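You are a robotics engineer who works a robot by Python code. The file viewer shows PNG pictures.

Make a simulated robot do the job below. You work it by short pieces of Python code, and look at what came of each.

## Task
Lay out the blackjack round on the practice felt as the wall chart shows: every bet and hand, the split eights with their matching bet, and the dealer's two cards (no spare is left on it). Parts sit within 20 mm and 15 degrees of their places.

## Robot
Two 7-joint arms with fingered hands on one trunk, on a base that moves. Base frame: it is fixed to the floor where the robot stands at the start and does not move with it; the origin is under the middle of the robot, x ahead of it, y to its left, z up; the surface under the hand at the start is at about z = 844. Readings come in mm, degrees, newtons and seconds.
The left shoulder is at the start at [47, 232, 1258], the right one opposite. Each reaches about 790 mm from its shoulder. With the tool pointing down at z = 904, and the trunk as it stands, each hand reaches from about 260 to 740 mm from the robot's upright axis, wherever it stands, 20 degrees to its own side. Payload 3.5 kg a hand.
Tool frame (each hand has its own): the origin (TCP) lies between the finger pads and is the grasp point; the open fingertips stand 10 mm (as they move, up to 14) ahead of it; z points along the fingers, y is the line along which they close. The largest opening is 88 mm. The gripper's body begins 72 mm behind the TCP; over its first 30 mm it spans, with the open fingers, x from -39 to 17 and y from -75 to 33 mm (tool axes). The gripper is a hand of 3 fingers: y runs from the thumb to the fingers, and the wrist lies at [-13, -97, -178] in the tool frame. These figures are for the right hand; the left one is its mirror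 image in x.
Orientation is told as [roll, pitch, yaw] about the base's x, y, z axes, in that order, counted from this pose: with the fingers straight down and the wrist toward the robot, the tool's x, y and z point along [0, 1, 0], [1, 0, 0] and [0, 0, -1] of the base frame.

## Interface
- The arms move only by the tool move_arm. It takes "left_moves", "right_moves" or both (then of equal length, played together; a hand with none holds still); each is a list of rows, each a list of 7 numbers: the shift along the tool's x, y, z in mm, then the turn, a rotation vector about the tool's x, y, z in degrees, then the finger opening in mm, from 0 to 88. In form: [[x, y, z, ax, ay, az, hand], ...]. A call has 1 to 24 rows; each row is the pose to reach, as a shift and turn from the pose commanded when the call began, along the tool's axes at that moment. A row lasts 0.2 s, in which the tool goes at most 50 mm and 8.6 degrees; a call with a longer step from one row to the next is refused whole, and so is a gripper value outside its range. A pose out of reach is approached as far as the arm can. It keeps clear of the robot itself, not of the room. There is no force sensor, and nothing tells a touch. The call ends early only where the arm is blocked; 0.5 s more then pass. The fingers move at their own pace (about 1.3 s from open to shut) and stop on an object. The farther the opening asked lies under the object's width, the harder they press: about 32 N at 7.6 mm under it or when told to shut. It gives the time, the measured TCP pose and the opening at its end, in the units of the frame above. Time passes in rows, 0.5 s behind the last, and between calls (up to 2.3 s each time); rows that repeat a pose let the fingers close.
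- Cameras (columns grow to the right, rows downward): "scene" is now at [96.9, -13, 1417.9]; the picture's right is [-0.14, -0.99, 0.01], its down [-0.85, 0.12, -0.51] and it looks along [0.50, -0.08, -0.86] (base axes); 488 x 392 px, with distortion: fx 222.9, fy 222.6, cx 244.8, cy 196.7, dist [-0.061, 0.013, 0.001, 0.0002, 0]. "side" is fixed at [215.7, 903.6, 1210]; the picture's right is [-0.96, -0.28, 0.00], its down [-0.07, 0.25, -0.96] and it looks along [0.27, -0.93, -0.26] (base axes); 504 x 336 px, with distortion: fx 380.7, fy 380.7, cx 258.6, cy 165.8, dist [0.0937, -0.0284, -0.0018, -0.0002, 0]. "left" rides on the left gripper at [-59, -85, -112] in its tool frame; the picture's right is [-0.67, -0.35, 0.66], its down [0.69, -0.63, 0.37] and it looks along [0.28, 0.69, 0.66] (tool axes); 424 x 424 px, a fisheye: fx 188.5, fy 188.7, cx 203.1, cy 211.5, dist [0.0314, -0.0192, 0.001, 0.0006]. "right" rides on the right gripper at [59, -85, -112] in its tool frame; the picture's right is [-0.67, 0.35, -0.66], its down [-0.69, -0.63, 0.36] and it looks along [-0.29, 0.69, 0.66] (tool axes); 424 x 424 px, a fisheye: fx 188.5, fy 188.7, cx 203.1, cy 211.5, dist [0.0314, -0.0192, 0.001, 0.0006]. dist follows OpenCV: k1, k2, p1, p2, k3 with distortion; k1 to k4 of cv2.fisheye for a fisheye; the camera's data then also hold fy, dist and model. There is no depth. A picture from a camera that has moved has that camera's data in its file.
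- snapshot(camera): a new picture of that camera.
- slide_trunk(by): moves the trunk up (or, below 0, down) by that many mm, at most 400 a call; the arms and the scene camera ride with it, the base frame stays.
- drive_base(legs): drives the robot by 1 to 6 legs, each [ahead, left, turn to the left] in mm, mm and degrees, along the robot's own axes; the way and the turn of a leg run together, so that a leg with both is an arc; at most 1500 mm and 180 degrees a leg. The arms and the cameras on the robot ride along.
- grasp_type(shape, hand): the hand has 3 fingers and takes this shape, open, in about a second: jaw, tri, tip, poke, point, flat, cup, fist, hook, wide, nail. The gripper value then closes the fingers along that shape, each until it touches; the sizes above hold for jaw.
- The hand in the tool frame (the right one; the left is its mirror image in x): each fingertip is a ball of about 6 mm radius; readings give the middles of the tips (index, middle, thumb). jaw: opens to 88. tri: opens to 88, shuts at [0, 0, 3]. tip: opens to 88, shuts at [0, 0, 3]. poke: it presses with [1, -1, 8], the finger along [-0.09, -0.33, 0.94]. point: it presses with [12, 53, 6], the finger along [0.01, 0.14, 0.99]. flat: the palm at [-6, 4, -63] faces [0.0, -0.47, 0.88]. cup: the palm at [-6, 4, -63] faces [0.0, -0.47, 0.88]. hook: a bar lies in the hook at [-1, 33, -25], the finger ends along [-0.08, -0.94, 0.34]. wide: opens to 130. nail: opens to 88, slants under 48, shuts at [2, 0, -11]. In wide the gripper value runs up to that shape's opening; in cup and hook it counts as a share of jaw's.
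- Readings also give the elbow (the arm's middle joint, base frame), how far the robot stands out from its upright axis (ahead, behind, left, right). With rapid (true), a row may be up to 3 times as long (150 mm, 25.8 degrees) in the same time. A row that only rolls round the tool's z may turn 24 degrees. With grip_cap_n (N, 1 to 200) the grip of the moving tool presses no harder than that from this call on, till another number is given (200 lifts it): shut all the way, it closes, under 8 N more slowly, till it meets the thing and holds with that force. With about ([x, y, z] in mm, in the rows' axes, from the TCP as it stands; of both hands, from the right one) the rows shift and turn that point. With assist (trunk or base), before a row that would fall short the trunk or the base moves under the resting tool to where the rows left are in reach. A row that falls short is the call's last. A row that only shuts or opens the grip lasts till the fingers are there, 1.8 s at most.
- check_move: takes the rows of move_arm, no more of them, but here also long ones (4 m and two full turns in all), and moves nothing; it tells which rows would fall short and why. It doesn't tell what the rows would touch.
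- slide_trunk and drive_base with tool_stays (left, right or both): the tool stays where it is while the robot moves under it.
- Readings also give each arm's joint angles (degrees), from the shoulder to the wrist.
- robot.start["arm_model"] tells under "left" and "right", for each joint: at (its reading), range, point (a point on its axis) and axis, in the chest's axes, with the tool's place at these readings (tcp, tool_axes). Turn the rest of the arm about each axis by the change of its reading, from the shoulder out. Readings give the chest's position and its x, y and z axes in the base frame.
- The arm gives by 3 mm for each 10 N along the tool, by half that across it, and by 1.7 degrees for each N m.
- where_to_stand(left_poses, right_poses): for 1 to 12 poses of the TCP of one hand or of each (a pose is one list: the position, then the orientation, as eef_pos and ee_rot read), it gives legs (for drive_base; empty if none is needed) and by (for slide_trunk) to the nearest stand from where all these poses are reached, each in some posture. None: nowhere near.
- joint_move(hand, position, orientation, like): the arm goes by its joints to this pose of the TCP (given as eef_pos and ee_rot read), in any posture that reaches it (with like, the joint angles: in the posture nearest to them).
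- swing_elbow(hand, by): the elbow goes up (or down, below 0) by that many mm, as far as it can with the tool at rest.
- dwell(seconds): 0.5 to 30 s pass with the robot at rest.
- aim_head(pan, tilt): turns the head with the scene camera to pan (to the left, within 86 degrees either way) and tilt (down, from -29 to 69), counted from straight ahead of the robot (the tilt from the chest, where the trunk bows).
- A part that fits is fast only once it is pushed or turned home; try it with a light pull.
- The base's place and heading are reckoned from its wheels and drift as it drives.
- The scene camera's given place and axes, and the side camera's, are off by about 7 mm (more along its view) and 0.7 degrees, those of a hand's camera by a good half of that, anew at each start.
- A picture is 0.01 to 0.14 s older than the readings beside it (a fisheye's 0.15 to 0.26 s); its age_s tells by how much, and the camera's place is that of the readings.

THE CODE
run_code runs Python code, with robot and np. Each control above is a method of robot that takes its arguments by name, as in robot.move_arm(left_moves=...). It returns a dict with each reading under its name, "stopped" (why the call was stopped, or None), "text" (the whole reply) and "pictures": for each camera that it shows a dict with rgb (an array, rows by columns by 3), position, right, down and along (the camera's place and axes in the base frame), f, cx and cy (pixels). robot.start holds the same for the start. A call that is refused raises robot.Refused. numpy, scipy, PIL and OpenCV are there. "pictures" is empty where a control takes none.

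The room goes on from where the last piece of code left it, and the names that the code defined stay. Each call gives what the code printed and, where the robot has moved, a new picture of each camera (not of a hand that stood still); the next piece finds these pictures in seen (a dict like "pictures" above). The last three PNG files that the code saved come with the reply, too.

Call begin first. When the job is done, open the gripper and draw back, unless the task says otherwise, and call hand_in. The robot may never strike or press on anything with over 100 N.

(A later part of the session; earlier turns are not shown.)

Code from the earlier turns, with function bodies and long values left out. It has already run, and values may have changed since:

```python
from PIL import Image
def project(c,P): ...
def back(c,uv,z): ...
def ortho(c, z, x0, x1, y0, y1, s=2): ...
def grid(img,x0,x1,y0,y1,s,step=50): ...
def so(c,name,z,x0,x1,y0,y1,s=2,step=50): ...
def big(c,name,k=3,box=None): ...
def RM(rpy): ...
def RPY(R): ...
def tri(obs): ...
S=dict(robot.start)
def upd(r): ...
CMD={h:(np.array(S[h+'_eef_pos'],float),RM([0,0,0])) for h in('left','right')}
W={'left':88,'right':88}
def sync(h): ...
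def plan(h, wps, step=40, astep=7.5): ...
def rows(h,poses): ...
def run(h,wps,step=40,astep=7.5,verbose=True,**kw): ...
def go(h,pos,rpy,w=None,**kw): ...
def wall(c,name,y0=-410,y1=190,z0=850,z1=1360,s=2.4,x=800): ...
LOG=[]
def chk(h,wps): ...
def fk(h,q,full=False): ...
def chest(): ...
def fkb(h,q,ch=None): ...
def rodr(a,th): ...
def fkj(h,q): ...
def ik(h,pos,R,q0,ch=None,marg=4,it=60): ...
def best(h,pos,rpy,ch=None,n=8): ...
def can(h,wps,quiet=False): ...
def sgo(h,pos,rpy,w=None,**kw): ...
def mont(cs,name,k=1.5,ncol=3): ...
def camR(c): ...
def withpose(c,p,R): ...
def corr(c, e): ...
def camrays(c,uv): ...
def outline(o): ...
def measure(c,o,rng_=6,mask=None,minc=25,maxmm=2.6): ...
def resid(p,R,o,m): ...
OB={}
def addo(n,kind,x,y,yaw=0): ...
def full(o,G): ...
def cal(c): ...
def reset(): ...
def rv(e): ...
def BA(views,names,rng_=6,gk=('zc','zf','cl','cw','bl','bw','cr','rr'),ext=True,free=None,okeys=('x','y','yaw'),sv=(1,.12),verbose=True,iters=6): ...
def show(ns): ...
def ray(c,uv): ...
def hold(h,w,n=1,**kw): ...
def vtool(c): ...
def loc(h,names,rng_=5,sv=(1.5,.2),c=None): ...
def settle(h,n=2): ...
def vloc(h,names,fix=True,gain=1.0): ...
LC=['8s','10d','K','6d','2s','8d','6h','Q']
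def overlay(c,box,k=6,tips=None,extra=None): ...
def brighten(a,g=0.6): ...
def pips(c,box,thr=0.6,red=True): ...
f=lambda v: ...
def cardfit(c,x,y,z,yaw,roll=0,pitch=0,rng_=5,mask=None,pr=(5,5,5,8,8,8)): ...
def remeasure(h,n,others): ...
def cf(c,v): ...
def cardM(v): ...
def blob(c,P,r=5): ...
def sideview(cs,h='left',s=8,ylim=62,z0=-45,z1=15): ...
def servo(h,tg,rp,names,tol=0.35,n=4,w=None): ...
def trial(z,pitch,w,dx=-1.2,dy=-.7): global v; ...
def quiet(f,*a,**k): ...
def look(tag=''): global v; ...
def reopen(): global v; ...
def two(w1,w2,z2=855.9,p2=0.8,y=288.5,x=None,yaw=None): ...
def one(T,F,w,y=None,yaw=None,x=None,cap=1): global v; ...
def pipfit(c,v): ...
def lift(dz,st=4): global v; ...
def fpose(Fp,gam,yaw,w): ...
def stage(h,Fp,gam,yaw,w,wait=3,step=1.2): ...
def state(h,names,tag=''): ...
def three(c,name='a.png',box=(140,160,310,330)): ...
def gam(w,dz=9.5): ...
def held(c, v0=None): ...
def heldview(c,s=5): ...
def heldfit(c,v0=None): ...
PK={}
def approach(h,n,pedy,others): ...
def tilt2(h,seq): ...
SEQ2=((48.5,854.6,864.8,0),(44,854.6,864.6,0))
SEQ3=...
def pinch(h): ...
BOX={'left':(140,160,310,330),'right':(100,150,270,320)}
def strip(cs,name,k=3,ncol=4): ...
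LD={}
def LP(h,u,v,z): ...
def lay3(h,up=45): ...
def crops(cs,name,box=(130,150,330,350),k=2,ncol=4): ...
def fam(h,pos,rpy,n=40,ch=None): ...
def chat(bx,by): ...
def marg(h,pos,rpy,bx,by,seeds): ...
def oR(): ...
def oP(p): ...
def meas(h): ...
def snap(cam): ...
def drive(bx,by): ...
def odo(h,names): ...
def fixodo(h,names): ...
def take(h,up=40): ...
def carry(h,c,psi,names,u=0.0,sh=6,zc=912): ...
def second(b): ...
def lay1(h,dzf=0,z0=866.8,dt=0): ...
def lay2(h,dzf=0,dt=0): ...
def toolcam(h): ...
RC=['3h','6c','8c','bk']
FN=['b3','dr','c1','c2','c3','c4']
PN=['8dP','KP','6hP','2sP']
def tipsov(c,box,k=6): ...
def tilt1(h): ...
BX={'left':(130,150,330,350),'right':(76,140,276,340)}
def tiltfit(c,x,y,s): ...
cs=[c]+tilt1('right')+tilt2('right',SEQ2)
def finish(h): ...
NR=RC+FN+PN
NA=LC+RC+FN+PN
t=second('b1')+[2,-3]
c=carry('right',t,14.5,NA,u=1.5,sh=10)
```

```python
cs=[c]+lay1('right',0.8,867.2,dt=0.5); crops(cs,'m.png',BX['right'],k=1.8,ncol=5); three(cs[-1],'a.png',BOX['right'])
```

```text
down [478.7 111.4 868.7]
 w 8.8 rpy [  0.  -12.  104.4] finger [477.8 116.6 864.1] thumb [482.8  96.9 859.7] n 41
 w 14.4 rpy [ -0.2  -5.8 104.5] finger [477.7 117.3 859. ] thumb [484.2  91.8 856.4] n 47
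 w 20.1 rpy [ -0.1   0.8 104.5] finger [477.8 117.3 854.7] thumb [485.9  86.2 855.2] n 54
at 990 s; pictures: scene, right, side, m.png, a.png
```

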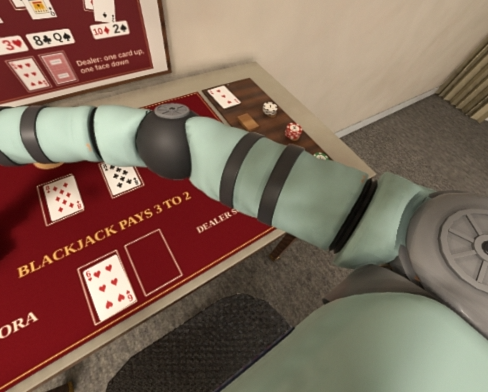

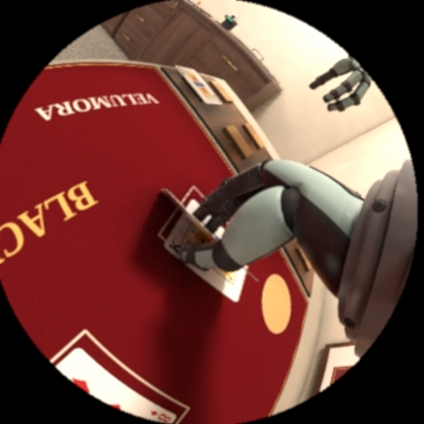

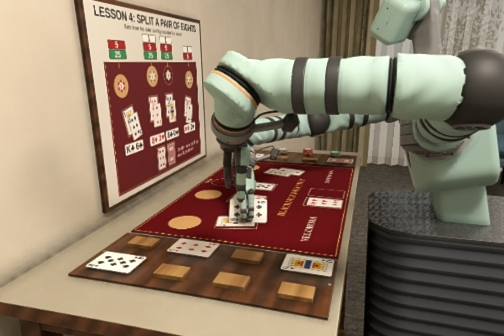

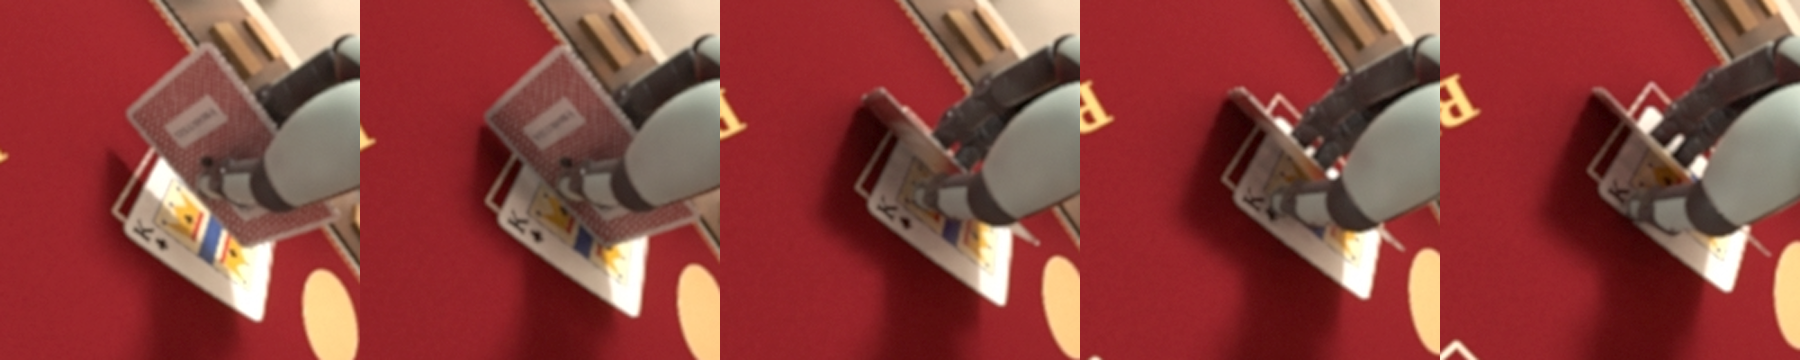

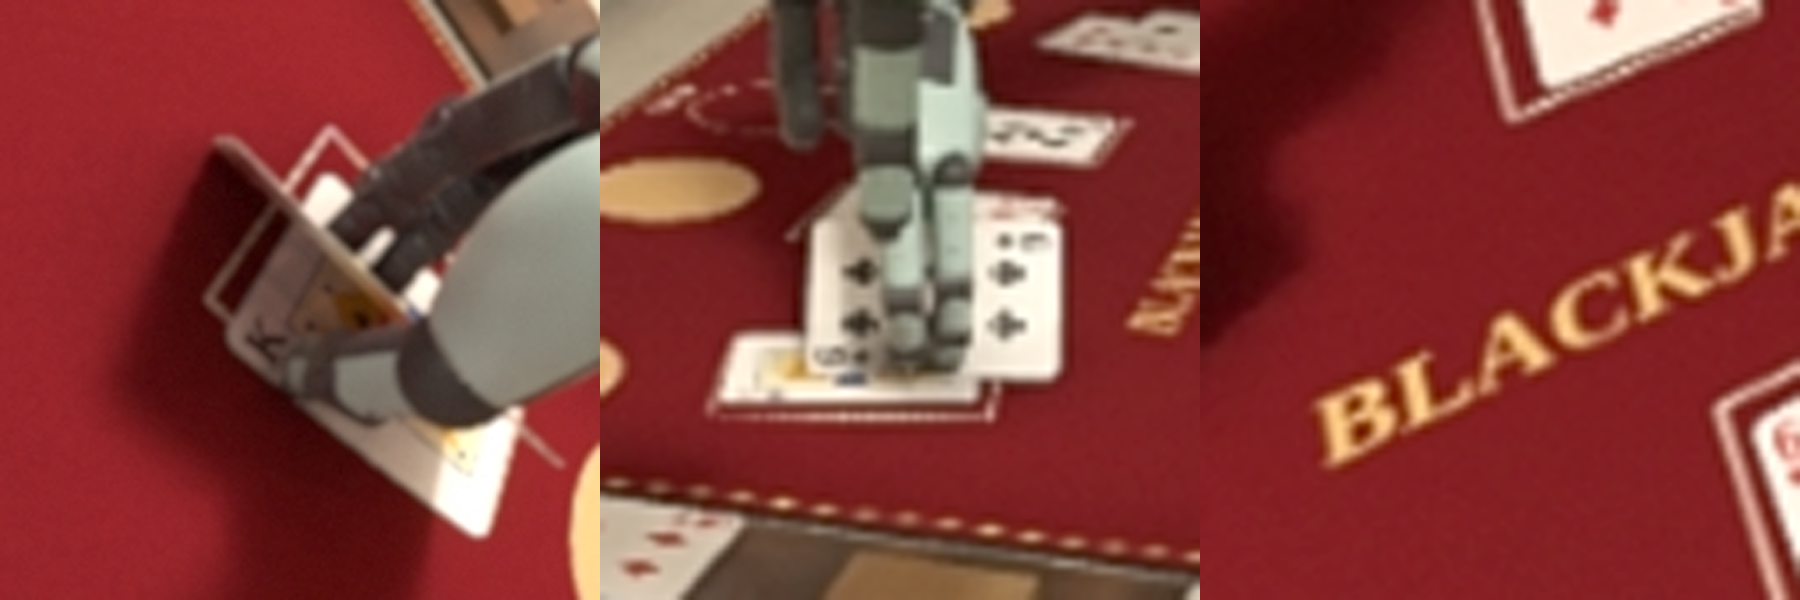

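```python
LD['right']['names']=[n for n in NA if n!='KP']
cs=lay2('right',0.2,dt=0.3); c=lay3('right'); crops(cs+[c],'m.png',BX['right'],k=2,ncol=4); print(S['right_elbow'])
v,k=cardfit(c,t[0],t[1],847.4,14.5,rng_=8,pr=(10,10,.3,.3,.3,10)); print(v,k)
Image.fromarray(np.array(grid(ortho(cal(c),847,410,590,30,180,4),410,590,30,180,4,20))).save('o.png')
```

```text
w 27.6 rpy [  0.3   0.4 104.5] finger [477.8 117.2 852.7] thumb [487.7  78.9 853. ] n 42
 w 35.7 rpy [  0.3   0.4 104.5] finger [477.5 117.9 853.2] thumb [489.4  71.7 853.5] n 44
 w 45.0 rpy [  0.    0.2 104.4] finger [477.4 118.3 853.6] thumb [491.6  63.1 853.7] n 46
 w 50.7 rpy [ -0.    0.1 104.4] finger [477.6 118.1 852.9] thumb [493.3  57.4 853. ] n 47
 w 57.4 rpy [  0.    0.2 104.4] finger [476.8 119.1 853.5] thumb [494.1  51.9 853.8] n 48
 w 67.0 rpy [  0.    0.2 104.4] finger [477.1 119.1 853.3] thumb [496.7  42.6 853.6] n 47
[390.1, -267.5, 1054.2]
[484.3755323   91.33520637 847.52037367   0.20791292   0.10349856
  11.23901783] 18
at 1001 s; pictures: scene, right, side, m.png, o.png
```

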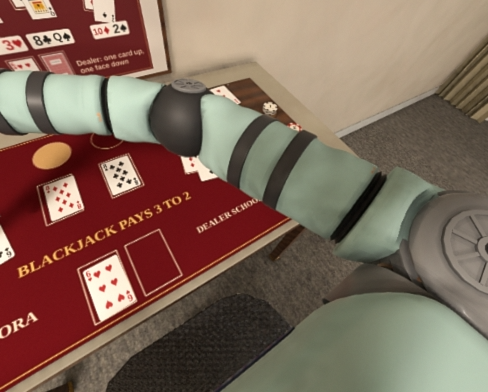

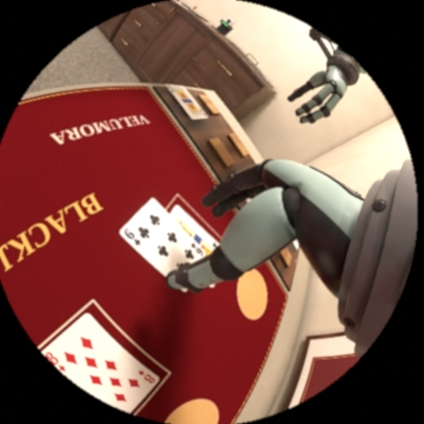

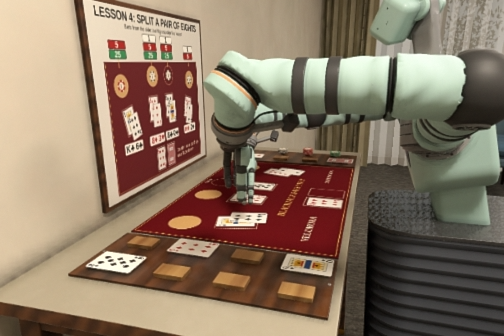

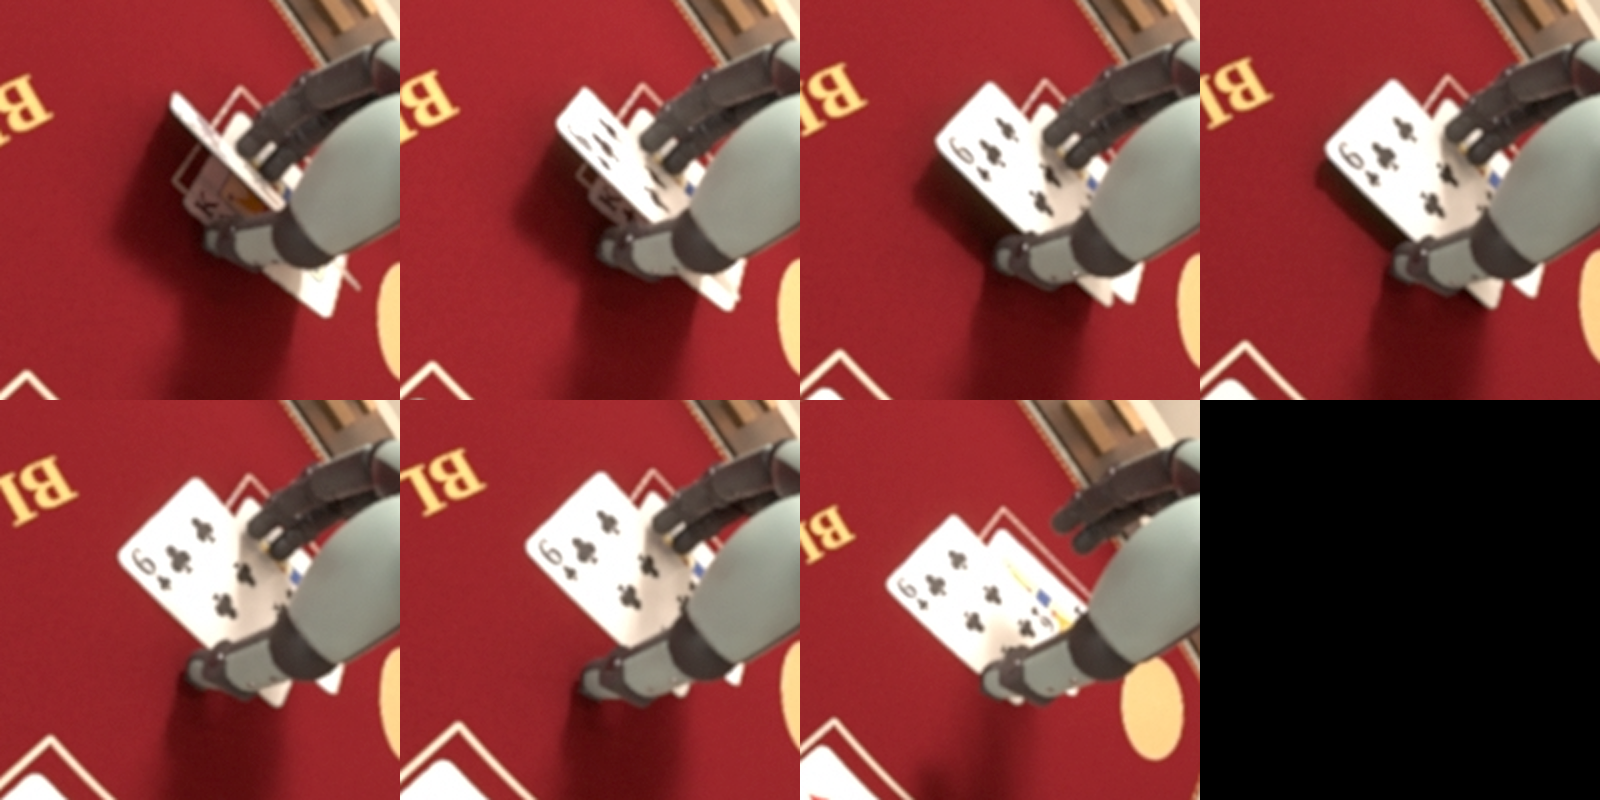

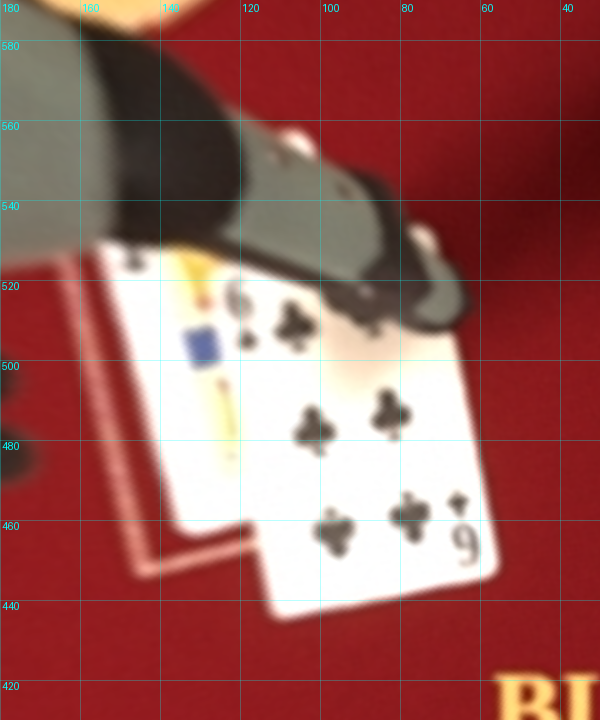

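```python
OB['6cP']=dict(kind='card',x=v[0],y=v[1],yaw=v[5],z=847.4); PN=['8dP','6cP','6hP','2sP']; NA=LC+RC+FN+PN
sgo('right',[500,-60,930],[0,0,95],64,step=30,verbose=False)
sgo('right',[530,-280,930],[0,0,90],64,step=30,verbose=False)
drive(5,-245); fixodo('right',NA)
sgo('right',[645,-478,912],[0,-1.8,91],64,step=25,verbose=False); vloc('right',NA)
Image.fromarray(np.array(grid(brighten(ortho(cal(LOG[-1]),857,380,720,-620,-400,3),.6),380,720,-620,-400,3,20))).save('o.png')
```

```text
q [92.7, 33.0, -60.2, 87.3, 120.6, -78.1, -2.8] elbow [402.7, -416.0, 1061.5]
   q [78.0, 62.8, -50.0, 96.0, 135.6, -85.9, -18.0] elbow [327.6, -571.0, 1058.6]
base [3.4, -244.7, -0.2] None t 1006.8
odo: vis-read [ 1.3 -2.8  0.4] [-0.14  0.16 -0.15] n 95
  vis [ 526.2 -392.2  928.1] [ 0.09  0.04 89.34] d [-0.1 -0.3  0.3] [-0.   0.1 -0.1] n 92 read [526.9, -391.6, 927.8] w 65.1
ODO [-0.97049283 -0.10790775  0.06480744]
   q [85.4, 48.5, -49.1, 45.4, 146.4, -108.3, -42.2] elbow [369.8, -612.2, 1058.6]
  vis [ 643.  -479.1  911.2] [ 0.18 -1.83 90.7 ] d [-2.  -1.1 -0.8] [ 0.   0.2 -0.3] n 56 read [644.9, -479.9, 910.4] w 65.1
at 1010 s; pictures: scene, right, left, side, o.png
```

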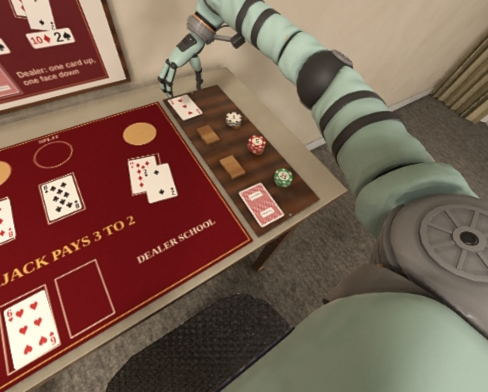

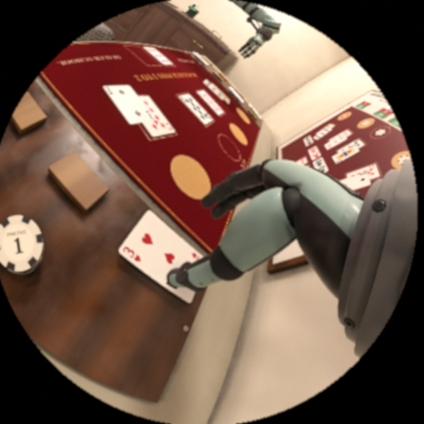

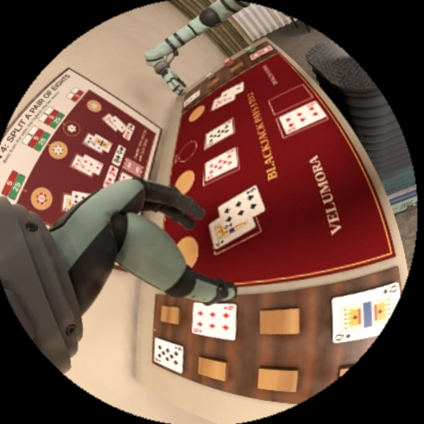

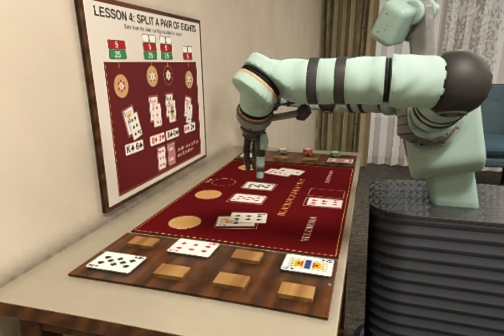

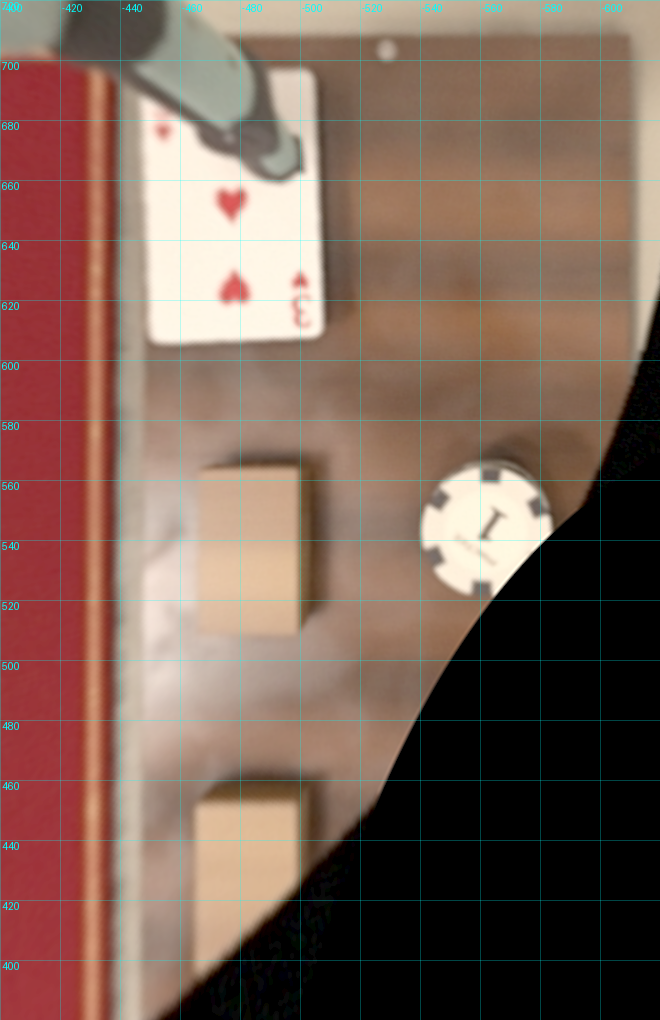

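```python
OB['p6c']=dict(kind='card',x=537,y=-482.6,yaw=0,l=56,w=34.5,z=857); OB['p8c']=dict(kind='card',x=425.5,y=-482.6,yaw=0,l=56,w=34.5,z=857)
vs=[c for c in LOG if c['name']=='right' and c['S']['time_s']>968 and 'dv' in c and c['S']['right_eef_pos'][1]<-380]
o=BA(vs,NA+['p6c','p8c'],2.5,gk=(),ext=False,free=['p6c','p8c'],okeys=('x','y')); print(len(vs),OB['p6c'],OB['p8c'],[(n,len(m['idx'])) for _,n,m in o if n[0]=='p'])
c=approach('right','3h',-482.6,NA); cs=[c]+tilt1('right')+tilt2('right',SEQ2); crops(cs,'m.png',BX['right'],ncol=3); tiltfit(cs[-1],651,-480,1)
```

```text
n 362 med px 0.122 {} []
5 {'kind': 'card', 'x': 537, 'y': -482.6, 'yaw': 0, 'l': 56, 'w': 34.5, 'z': 857} {'kind': 'card', 'x': 425.5, 'y': -482.6, 'yaw': 0, 'l': 56, 'w': 34.5, 'z': 857} []
straddle [ 651.6 -487.2  858.6] [ 0.  -1.9 89.9] elbow [369.8, -601.2, 1036.1]
 w 57.6 rpy [-0.1 -2.2 89.8] finger [ 650.6 -451.9  856.3] thumb [ 650.4 -521.5  853.6] n 31
 w 51.5 rpy [-0.4 -2.7 89.8] finger [ 651.5 -452.7  856.5] thumb [ 651.3 -516.2  853.6] n 31
 w 47.8 rpy [-0.1 -0.8 89.8] finger [ 651.  -453.7  855.8] thumb [ 650.8 -513.5  854.9] n 35
 w 48.3 rpy [ 0.1  9.4 90.2] finger [ 651.8 -453.1  855.1] thumb [ 652.  -512.6  864.9] n 43
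 w 43.0 rpy [-0.1 10.1 90.1] finger [ 651.  -453.1  855.6] thumb [ 651.1 -507.2  865.3] n 42
card [ 650.8 -475.3  862.6  -31.2   -0.9   -2.8] 17 low [ 652.3 -450.7  847.7] high [ 649.4 -499.9  877.5]
at 1032 s; pictures: scene, right, side, m.png
```

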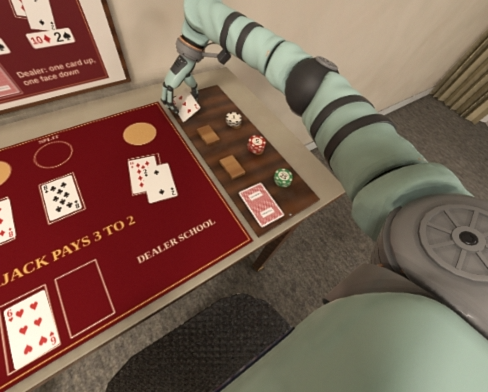

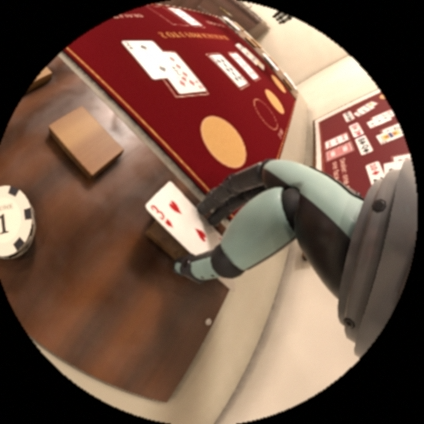

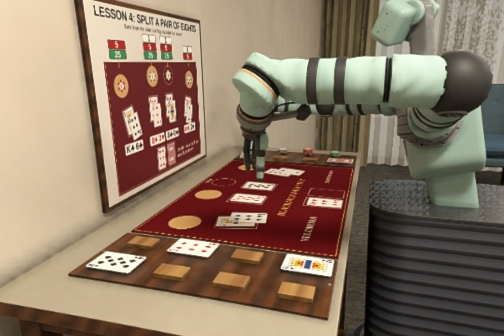

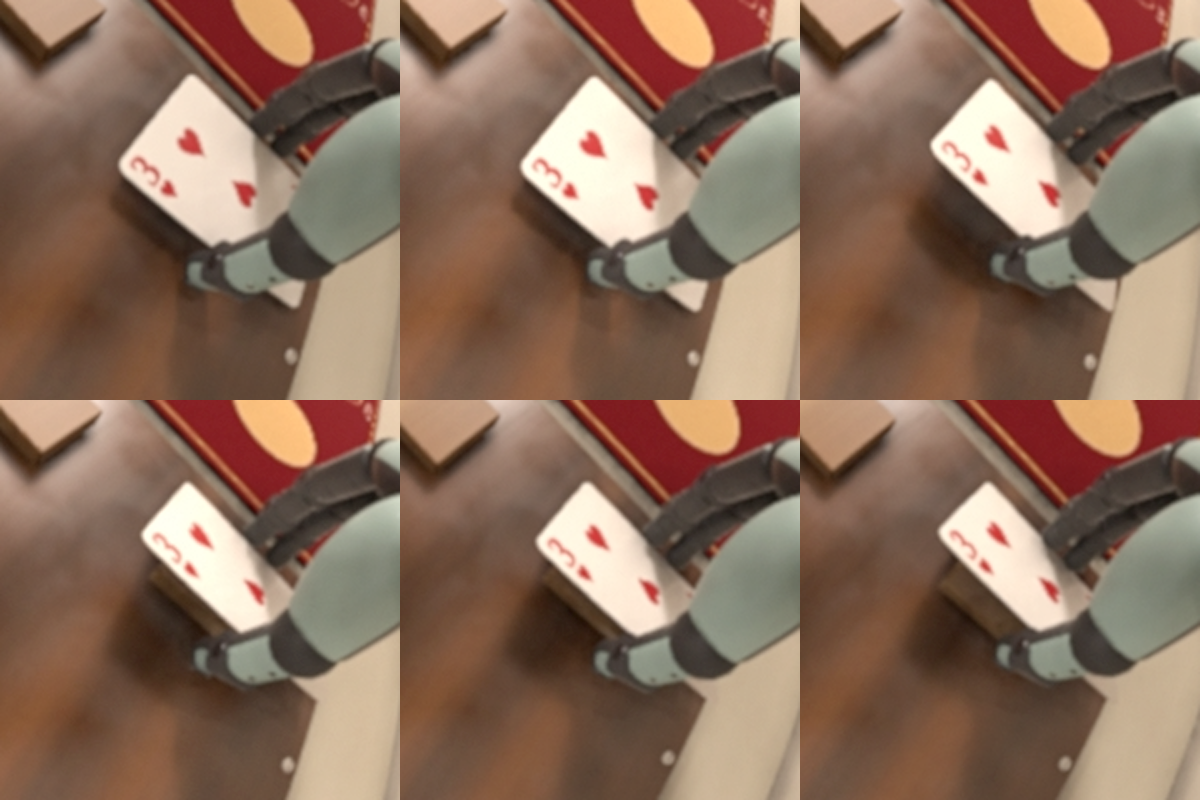

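```python
c=finish('right'); RC.remove('3h'); NA=LC+RC+FN+PN
```

```text
w 40.6 rpy [-0.1 10.3 90. ] finger [ 651.1 -452.4  855.1] thumb [ 651.1 -504.1  864.5] n 42
 w 34.5 rpy [-0.1 11.5 90. ] finger [ 651.5 -454.4  855. ] thumb [ 651.5 -499.9  864.3] n 46
 w 31.3 rpy [-0.2 12.2 90. ] finger [ 651.2 -453.5  854.9] thumb [ 651.2 -495.8  864. ] n 48
 w 27.3 rpy [ 0.1 13.6 90. ] finger [ 651.3 -452.7  855.1] thumb [ 651.3 -490.9  864.3] n 47
 w 23.5 rpy [ 0.  14.2 90.1] finger [ 651.8 -453.1  854.3] thumb [ 651.8 -487.5  863.1] n 55
 w 17.7 rpy [-0.2 14.5 90.1] finger [ 652.  -454.4  855.9] thumb [ 652.1 -483.2  863.3] n 59
 w 14.4 rpy [ 0.  11.5 90. ] finger [ 651.6 -454.9  860. ] thumb [ 651.6 -480.8  865.2] n 52
 w 10.2 rpy [-0.   5.8 90.2] finger [ 651.5 -454.7  863.1] thumb [ 651.6 -476.8  865.4] n 41
 w 6.4 rpy [ 0.   0.1 90.1] finger [ 651.5 -455.8  866.3] thumb [ 651.6 -474.2  866.3] n 38
 w 0.0 rpy [-0.   0.1 90.1] finger [ 651.5 -456.   865.9] thumb [ 651.5 -468.   866. ] n 35
[[7.2, 3.9, 2.9], [-7.1, 5.1, 3.1], [0.1, -5.8, 2.8]]
depth 20.76047172926428
 w 0.0 rpy [-0.1  0.2 90. ] finger [ 652.1 -454.8  914.4] thumb [ 652.1 -466.8  914.4] n 44
at 1053 s; pictures: scene, right, side, m.png, h.png
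```

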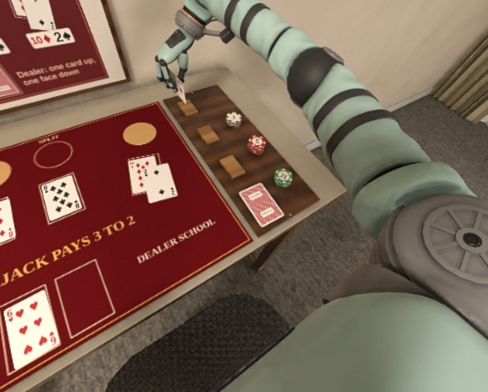

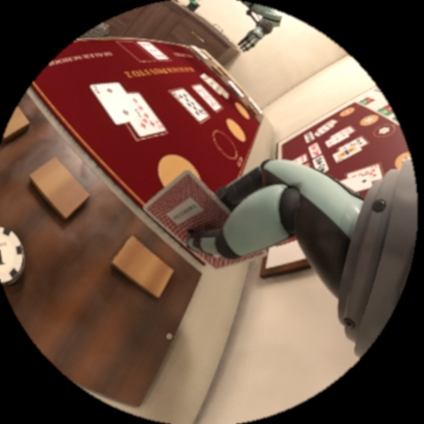

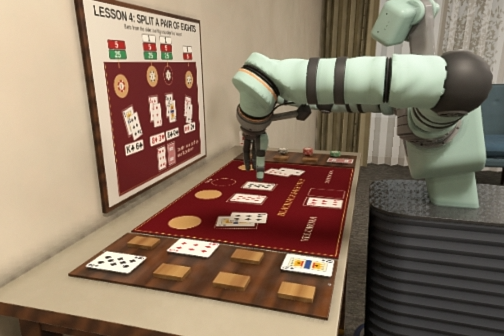

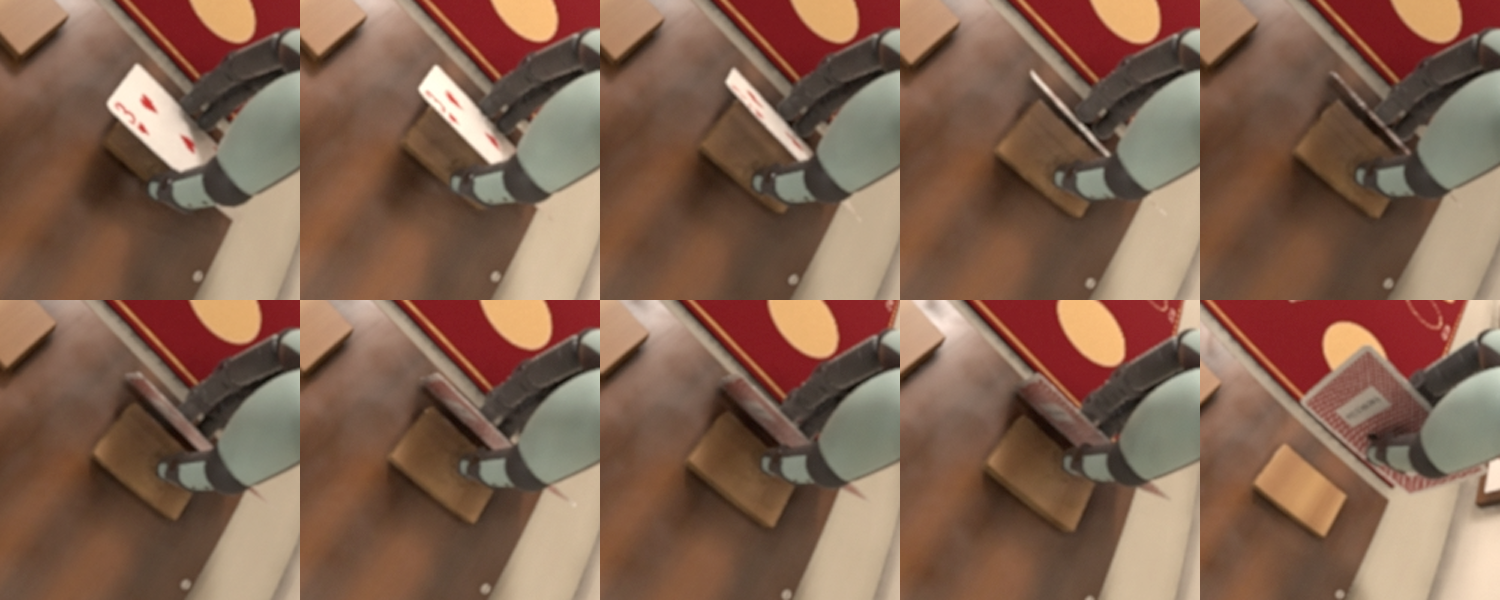

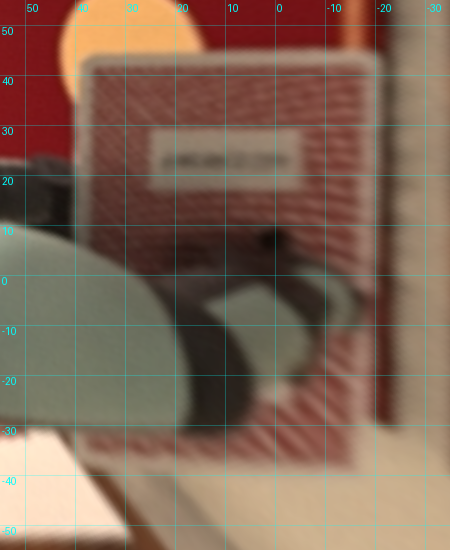

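```python
sgo('right',[560,-330,925],[0,-3,90],0,step=25,verbose=False)
t=second('b2')+[0,-3]; print(t)
c=carry('right',t,0,NA+['8cP'],u=0.5,sh=6.5)
cs=[c]+lay1('right',0.8,867.0,dt=0.5); crops(cs,'m.png',BX['right'],k=1.8,ncol=5); three(cs[-1],'a.png',BOX['right'])
```

```text
q [81.2, 50.2, -49.8, 85.1, 131.2, -85.9, -18.1] elbow [363.0, -625.9, 1042.3]
[499.12255841 -54.4812806 ]
elbow [393.5, -416.3, 1044.8] [95.7, 11.1, -59.9, 67.0, 108.5, -68.2, -2.8]
  vis [500.  -33.5 880.7] [  0.13 -12.34  89.76] d [0.4 0.8 0.5] [ 0.3  0.1 -0.2] n 112 read [502.3, -32.7, 880.3] w 0.0
elbow [389.6, -428.8, 1007.4]
down [500.3 -34.8 867.8]
 w 9.1 rpy [  0.1 -12.1  90.2] finger [499.1 -28.5 864.1] thumb [499.2 -49.1 859.7] n 115
 w 14.9 rpy [ 0.  -5.6 90.2] finger [499.6 -28.4 858.1] thumb [499.7 -55.2 855.5] n 123
 w 20.5 rpy [ 0.1  0.8 90.2] finger [499.3 -27.9 853.5] thumb [499.4 -60.4 854. ] n 128
at 1069 s; pictures: scene, right, side, m.png, a.png
```

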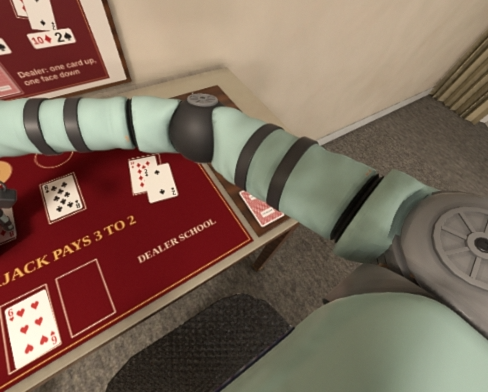

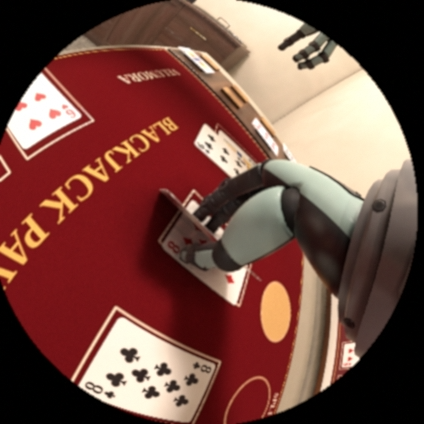

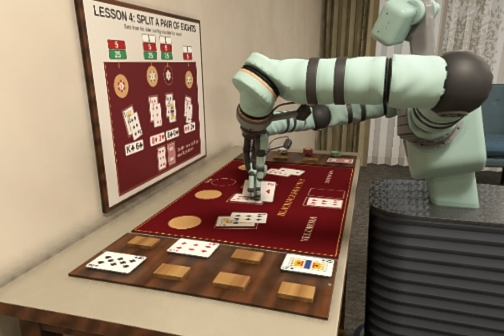

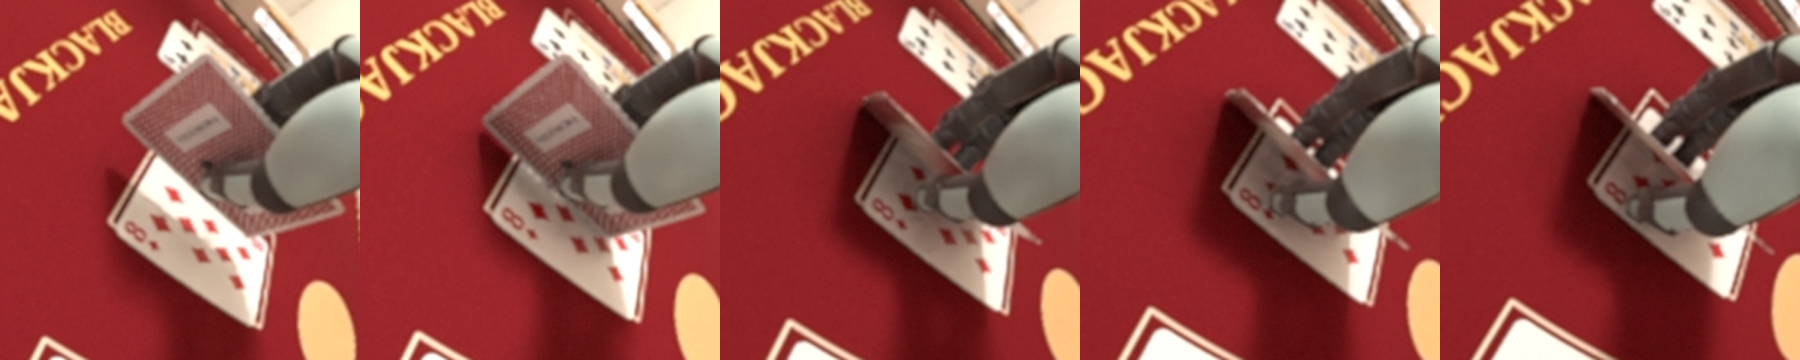

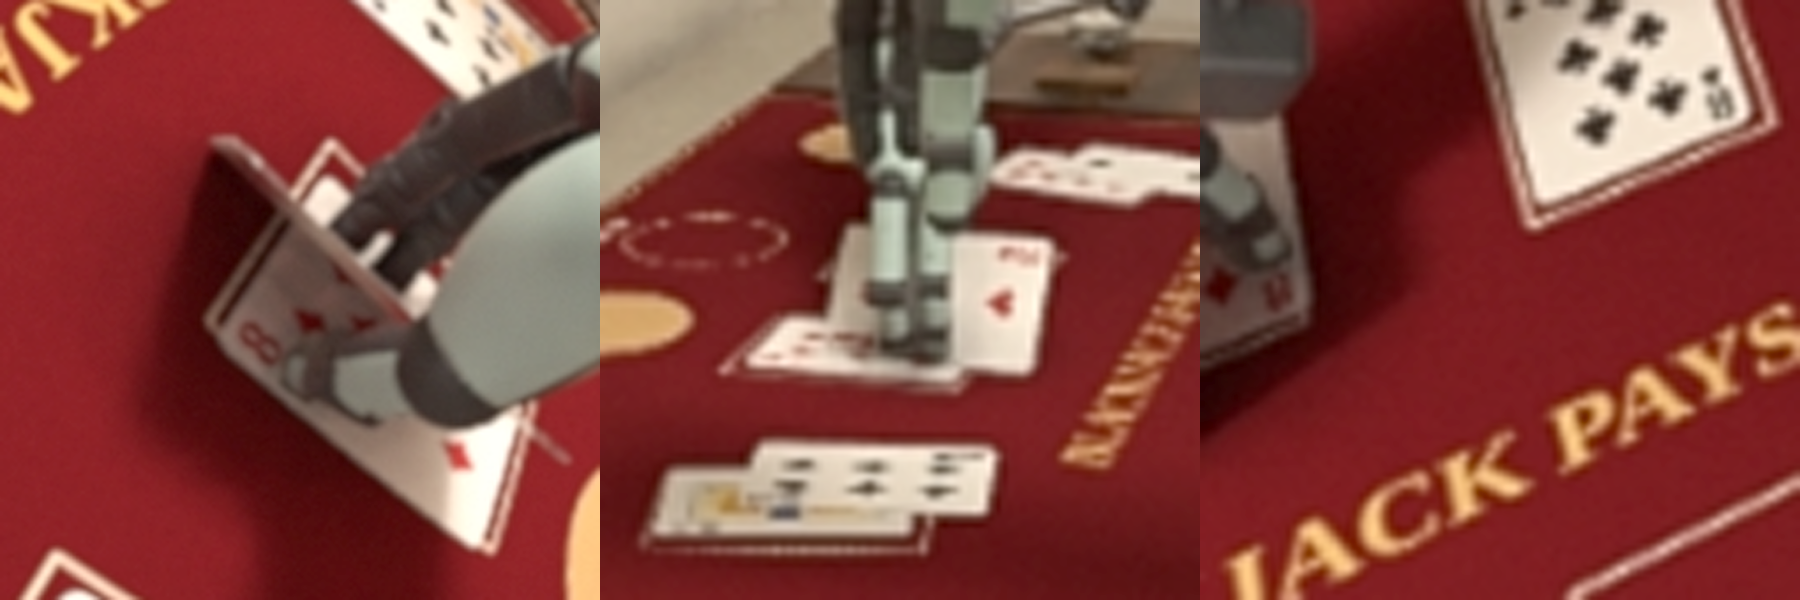

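```python
LD['right']['names']=[n for n in NA if n!='8dP']+['8cP']
cs=lay2('right',0.3,dt=0.3); c=lay3('right'); crops(cs+[c],'m.png',BX['right'],k=1.5,ncol=4); print(S['right_elbow'])
v,k=cardfit(c,t[0],t[1],847.4,0,rng_=8,pr=(10,10,.3,.3,.3,10)); print(v,k)
Image.fromarray(np.array(grid(ortho(cal(c),847,420,600,-130,20,4),420,600,-130,20,4,20))).save('o.png')
```

```text
w 27.9 rpy [-0.1  0.4 90.2] finger [500.1 -29.4 852.2] thumb [500.2 -69.3 852.4] n 115
 w 37.7 rpy [-0.1  0.5 90.2] finger [499.3 -28.1 852.4] thumb [499.5 -77.8 852.8] n 121
 w 44.7 rpy [-0.1  0.4 90.2] finger [498.9 -27.4 852.1] thumb [499.1 -84.1 852.4] n 122
 w 50.7 rpy [-0.1  0.4 90.2] finger [499.4 -27.8 852.1] thumb [499.6 -90.5 852.5] n 128
 w 57.4 rpy [-0.2  0.6 90.1] finger [499.4 -27.6 852.5] thumb [499.6 -97.  853.3] n 137
 w 67.1 rpy [ 0.3  0.3 90.2] finger [499.2 -27.  853.1] thumb [ 499.5 -106.1  853.5] n 144
[399.1, -428.8, 1054.6]
[497.74342167 -55.96633869 847.53014176   0.22128786   0.13960945
  -1.79620797] 20
at 1080 s; pictures: scene, right, side, m.png, o.png
```

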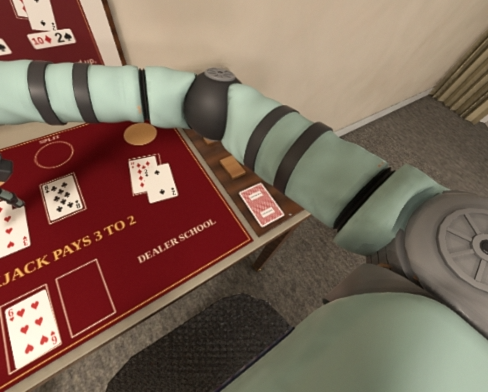

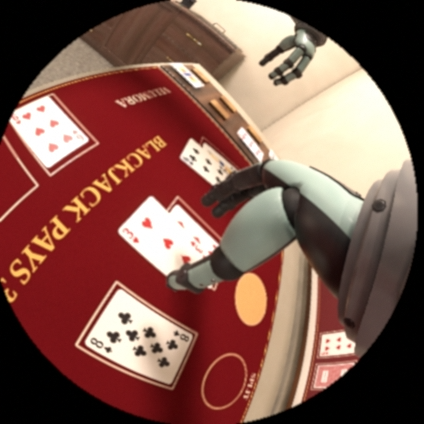

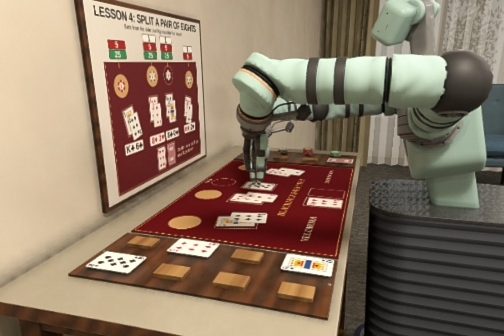

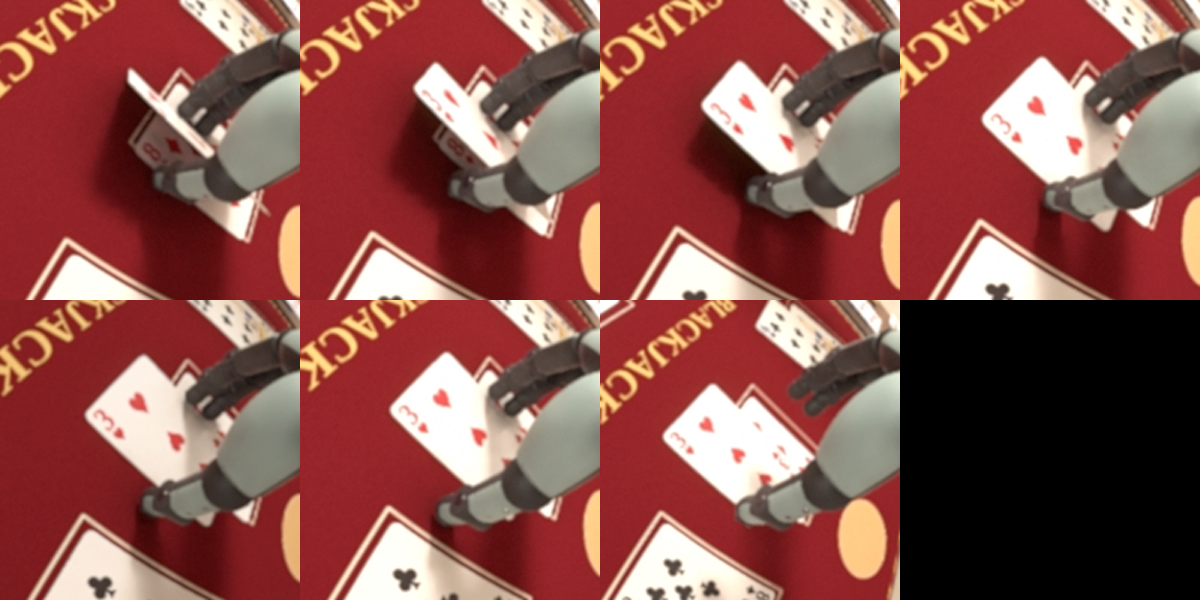

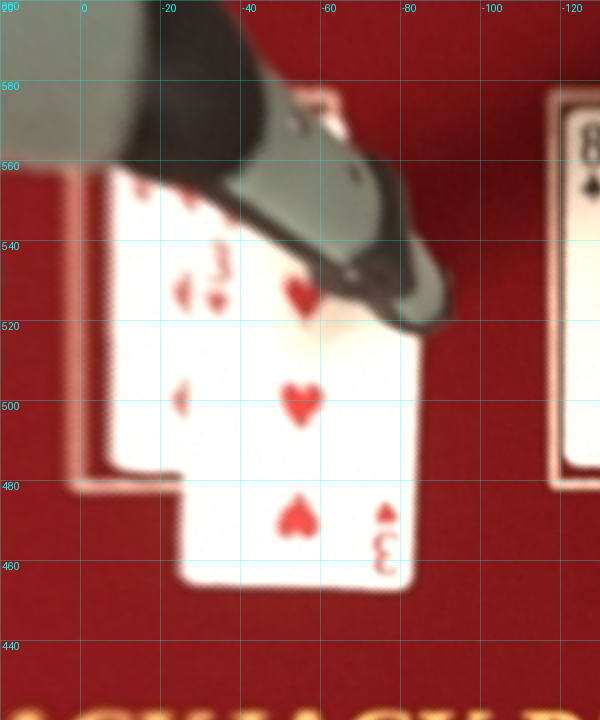

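```python
OB['3hP']=dict(kind='card',x=v[0],y=v[1],yaw=v[5],z=847.4); PN=['3hP','6cP','6hP','2sP','8cP']; NA=LC+RC+FN+PN
sgo('right',[500,-200,930],[0,0,90],64,step=30,verbose=False)
sgo('right',[470,-400,930],[0,0,90],64,step=30,verbose=False)
drive(-75,-215); fixodo('right',NA)
sgo('right',[318,-480,912],[0,-1.8,88],64,step=25,verbose=False); vloc('right',NA)
c=approach('right','bk',-482.6,NA); cs=[c]+tilt1('right')+tilt2('right',SEQ2); crops(cs,'m.png',BX['right'],ncol=3); tiltfit(cs[-1],314,-480,1)
```

```text
q [89.8, 37.5, -58.2, 92.6, 117.5, -78.1, 2.1] elbow [392.4, -555.8, 1054.5]
   q [73.3, 70.7, -47.7, 111.0, 134.2, -80.7, -14.3] elbow [295.1, -710.5, 1066.3]
base [-74.3, -213.8, -0.4] None t 1085.3
odo: vis-read [-2.   1.5  0.1] [-0.41  0.04 -0.13] n 73
  vis [ 393.  -368.1  929.4] [-0.26  0.31 90.14] d [-0.2 -0.2 -0.1] [-0.2 -0.1 -0.1] n 73 read [395.8, -369.1, 929.6] w 65.1
ODO [-2.83739034  1.36311266  0.03777029]
   q [46.4, 99.0, -34.6, 122.5, 148.8, -68.7, -40.5] elbow [88.0, -746.5, 1122.9]
  vis [ 317.5 -477.6  910.3] [ 0.12 -2.01 87.74] d [-0.5  2.4 -1.7] [ 0.2  0.1 -0.3] n 37 read [319.4, -480.0, 910.9] w 65.1
Traceback (most recent call last):
  File "code49", line 6, in servo
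    go(h,tg,rp,w,step=3,verbose=False); p,R,c=vloc(h,names,gain=1 if i==0 else .7)
                                              ~~~~^^^^^^^^^^^^^^^^^^^^^^^^^^^^^^^^
  File "code22", line 5, in vloc
    settle(h); p,R,c=loc(h,names)
                     ~~~^^^^^^^^^
  File "code21", line 19, in loc
    o=BA([c],names,rng_,gk=(),ext=False,free=[],sv=sv,verbose=False); o=BA([c],names,2.5,gk=(),ext=False,free=[],sv=sv,verbose=False)
                                                                        ~~^^^^^^^^^^^^^^^^^^^^^^^^^^^^^^^^^^^^^^^^^^^^^^^^^^^^^^^^^^^
  File "code18", line 52, in BA
    rr=np.concatenate(allr)
ValueError: need at least one array to concatenate
at 1099 s; pictures: scene, right, left, side
```

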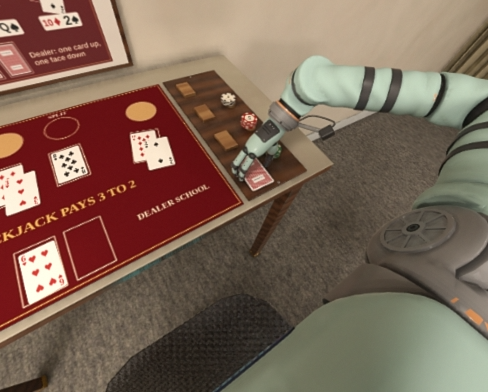

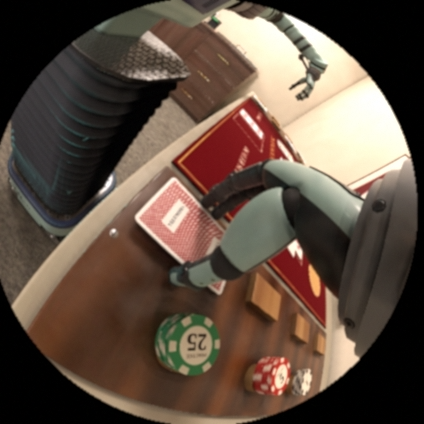

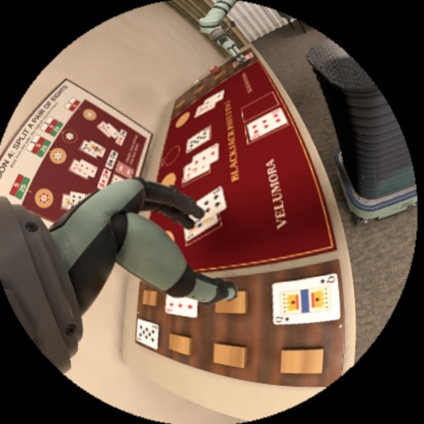

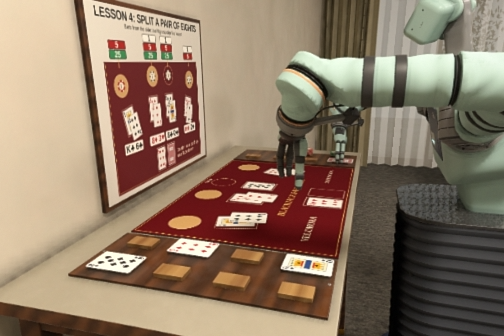

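```python
print(CMD['right'][0],W['right'],S['right_eef_pos'],S['right_width'])
vs=[c for c in LOG if c['name']=='right' and 'dv' in c and c.get('nobs',0)>100 and c['S']['right_eef_pos'][1]<-440 and c['S']['right_eef_pos'][0]<440]
print(len(vs))
c=vs[1]
Image.fromarray(np.hstack([np.array(grid(brighten(ortho(cal(k),848,230,480,-630,-400,3),.6),230,480,-630,-400,3,20)) for k in(vs[0],vs[3])])).save('o.png')
```

```text
[ 314.36095052 -487.1         858.6       ] 60 [316.3, -489.2, 860.5] 61.3
23
at 1099 s; pictures: o.png
```

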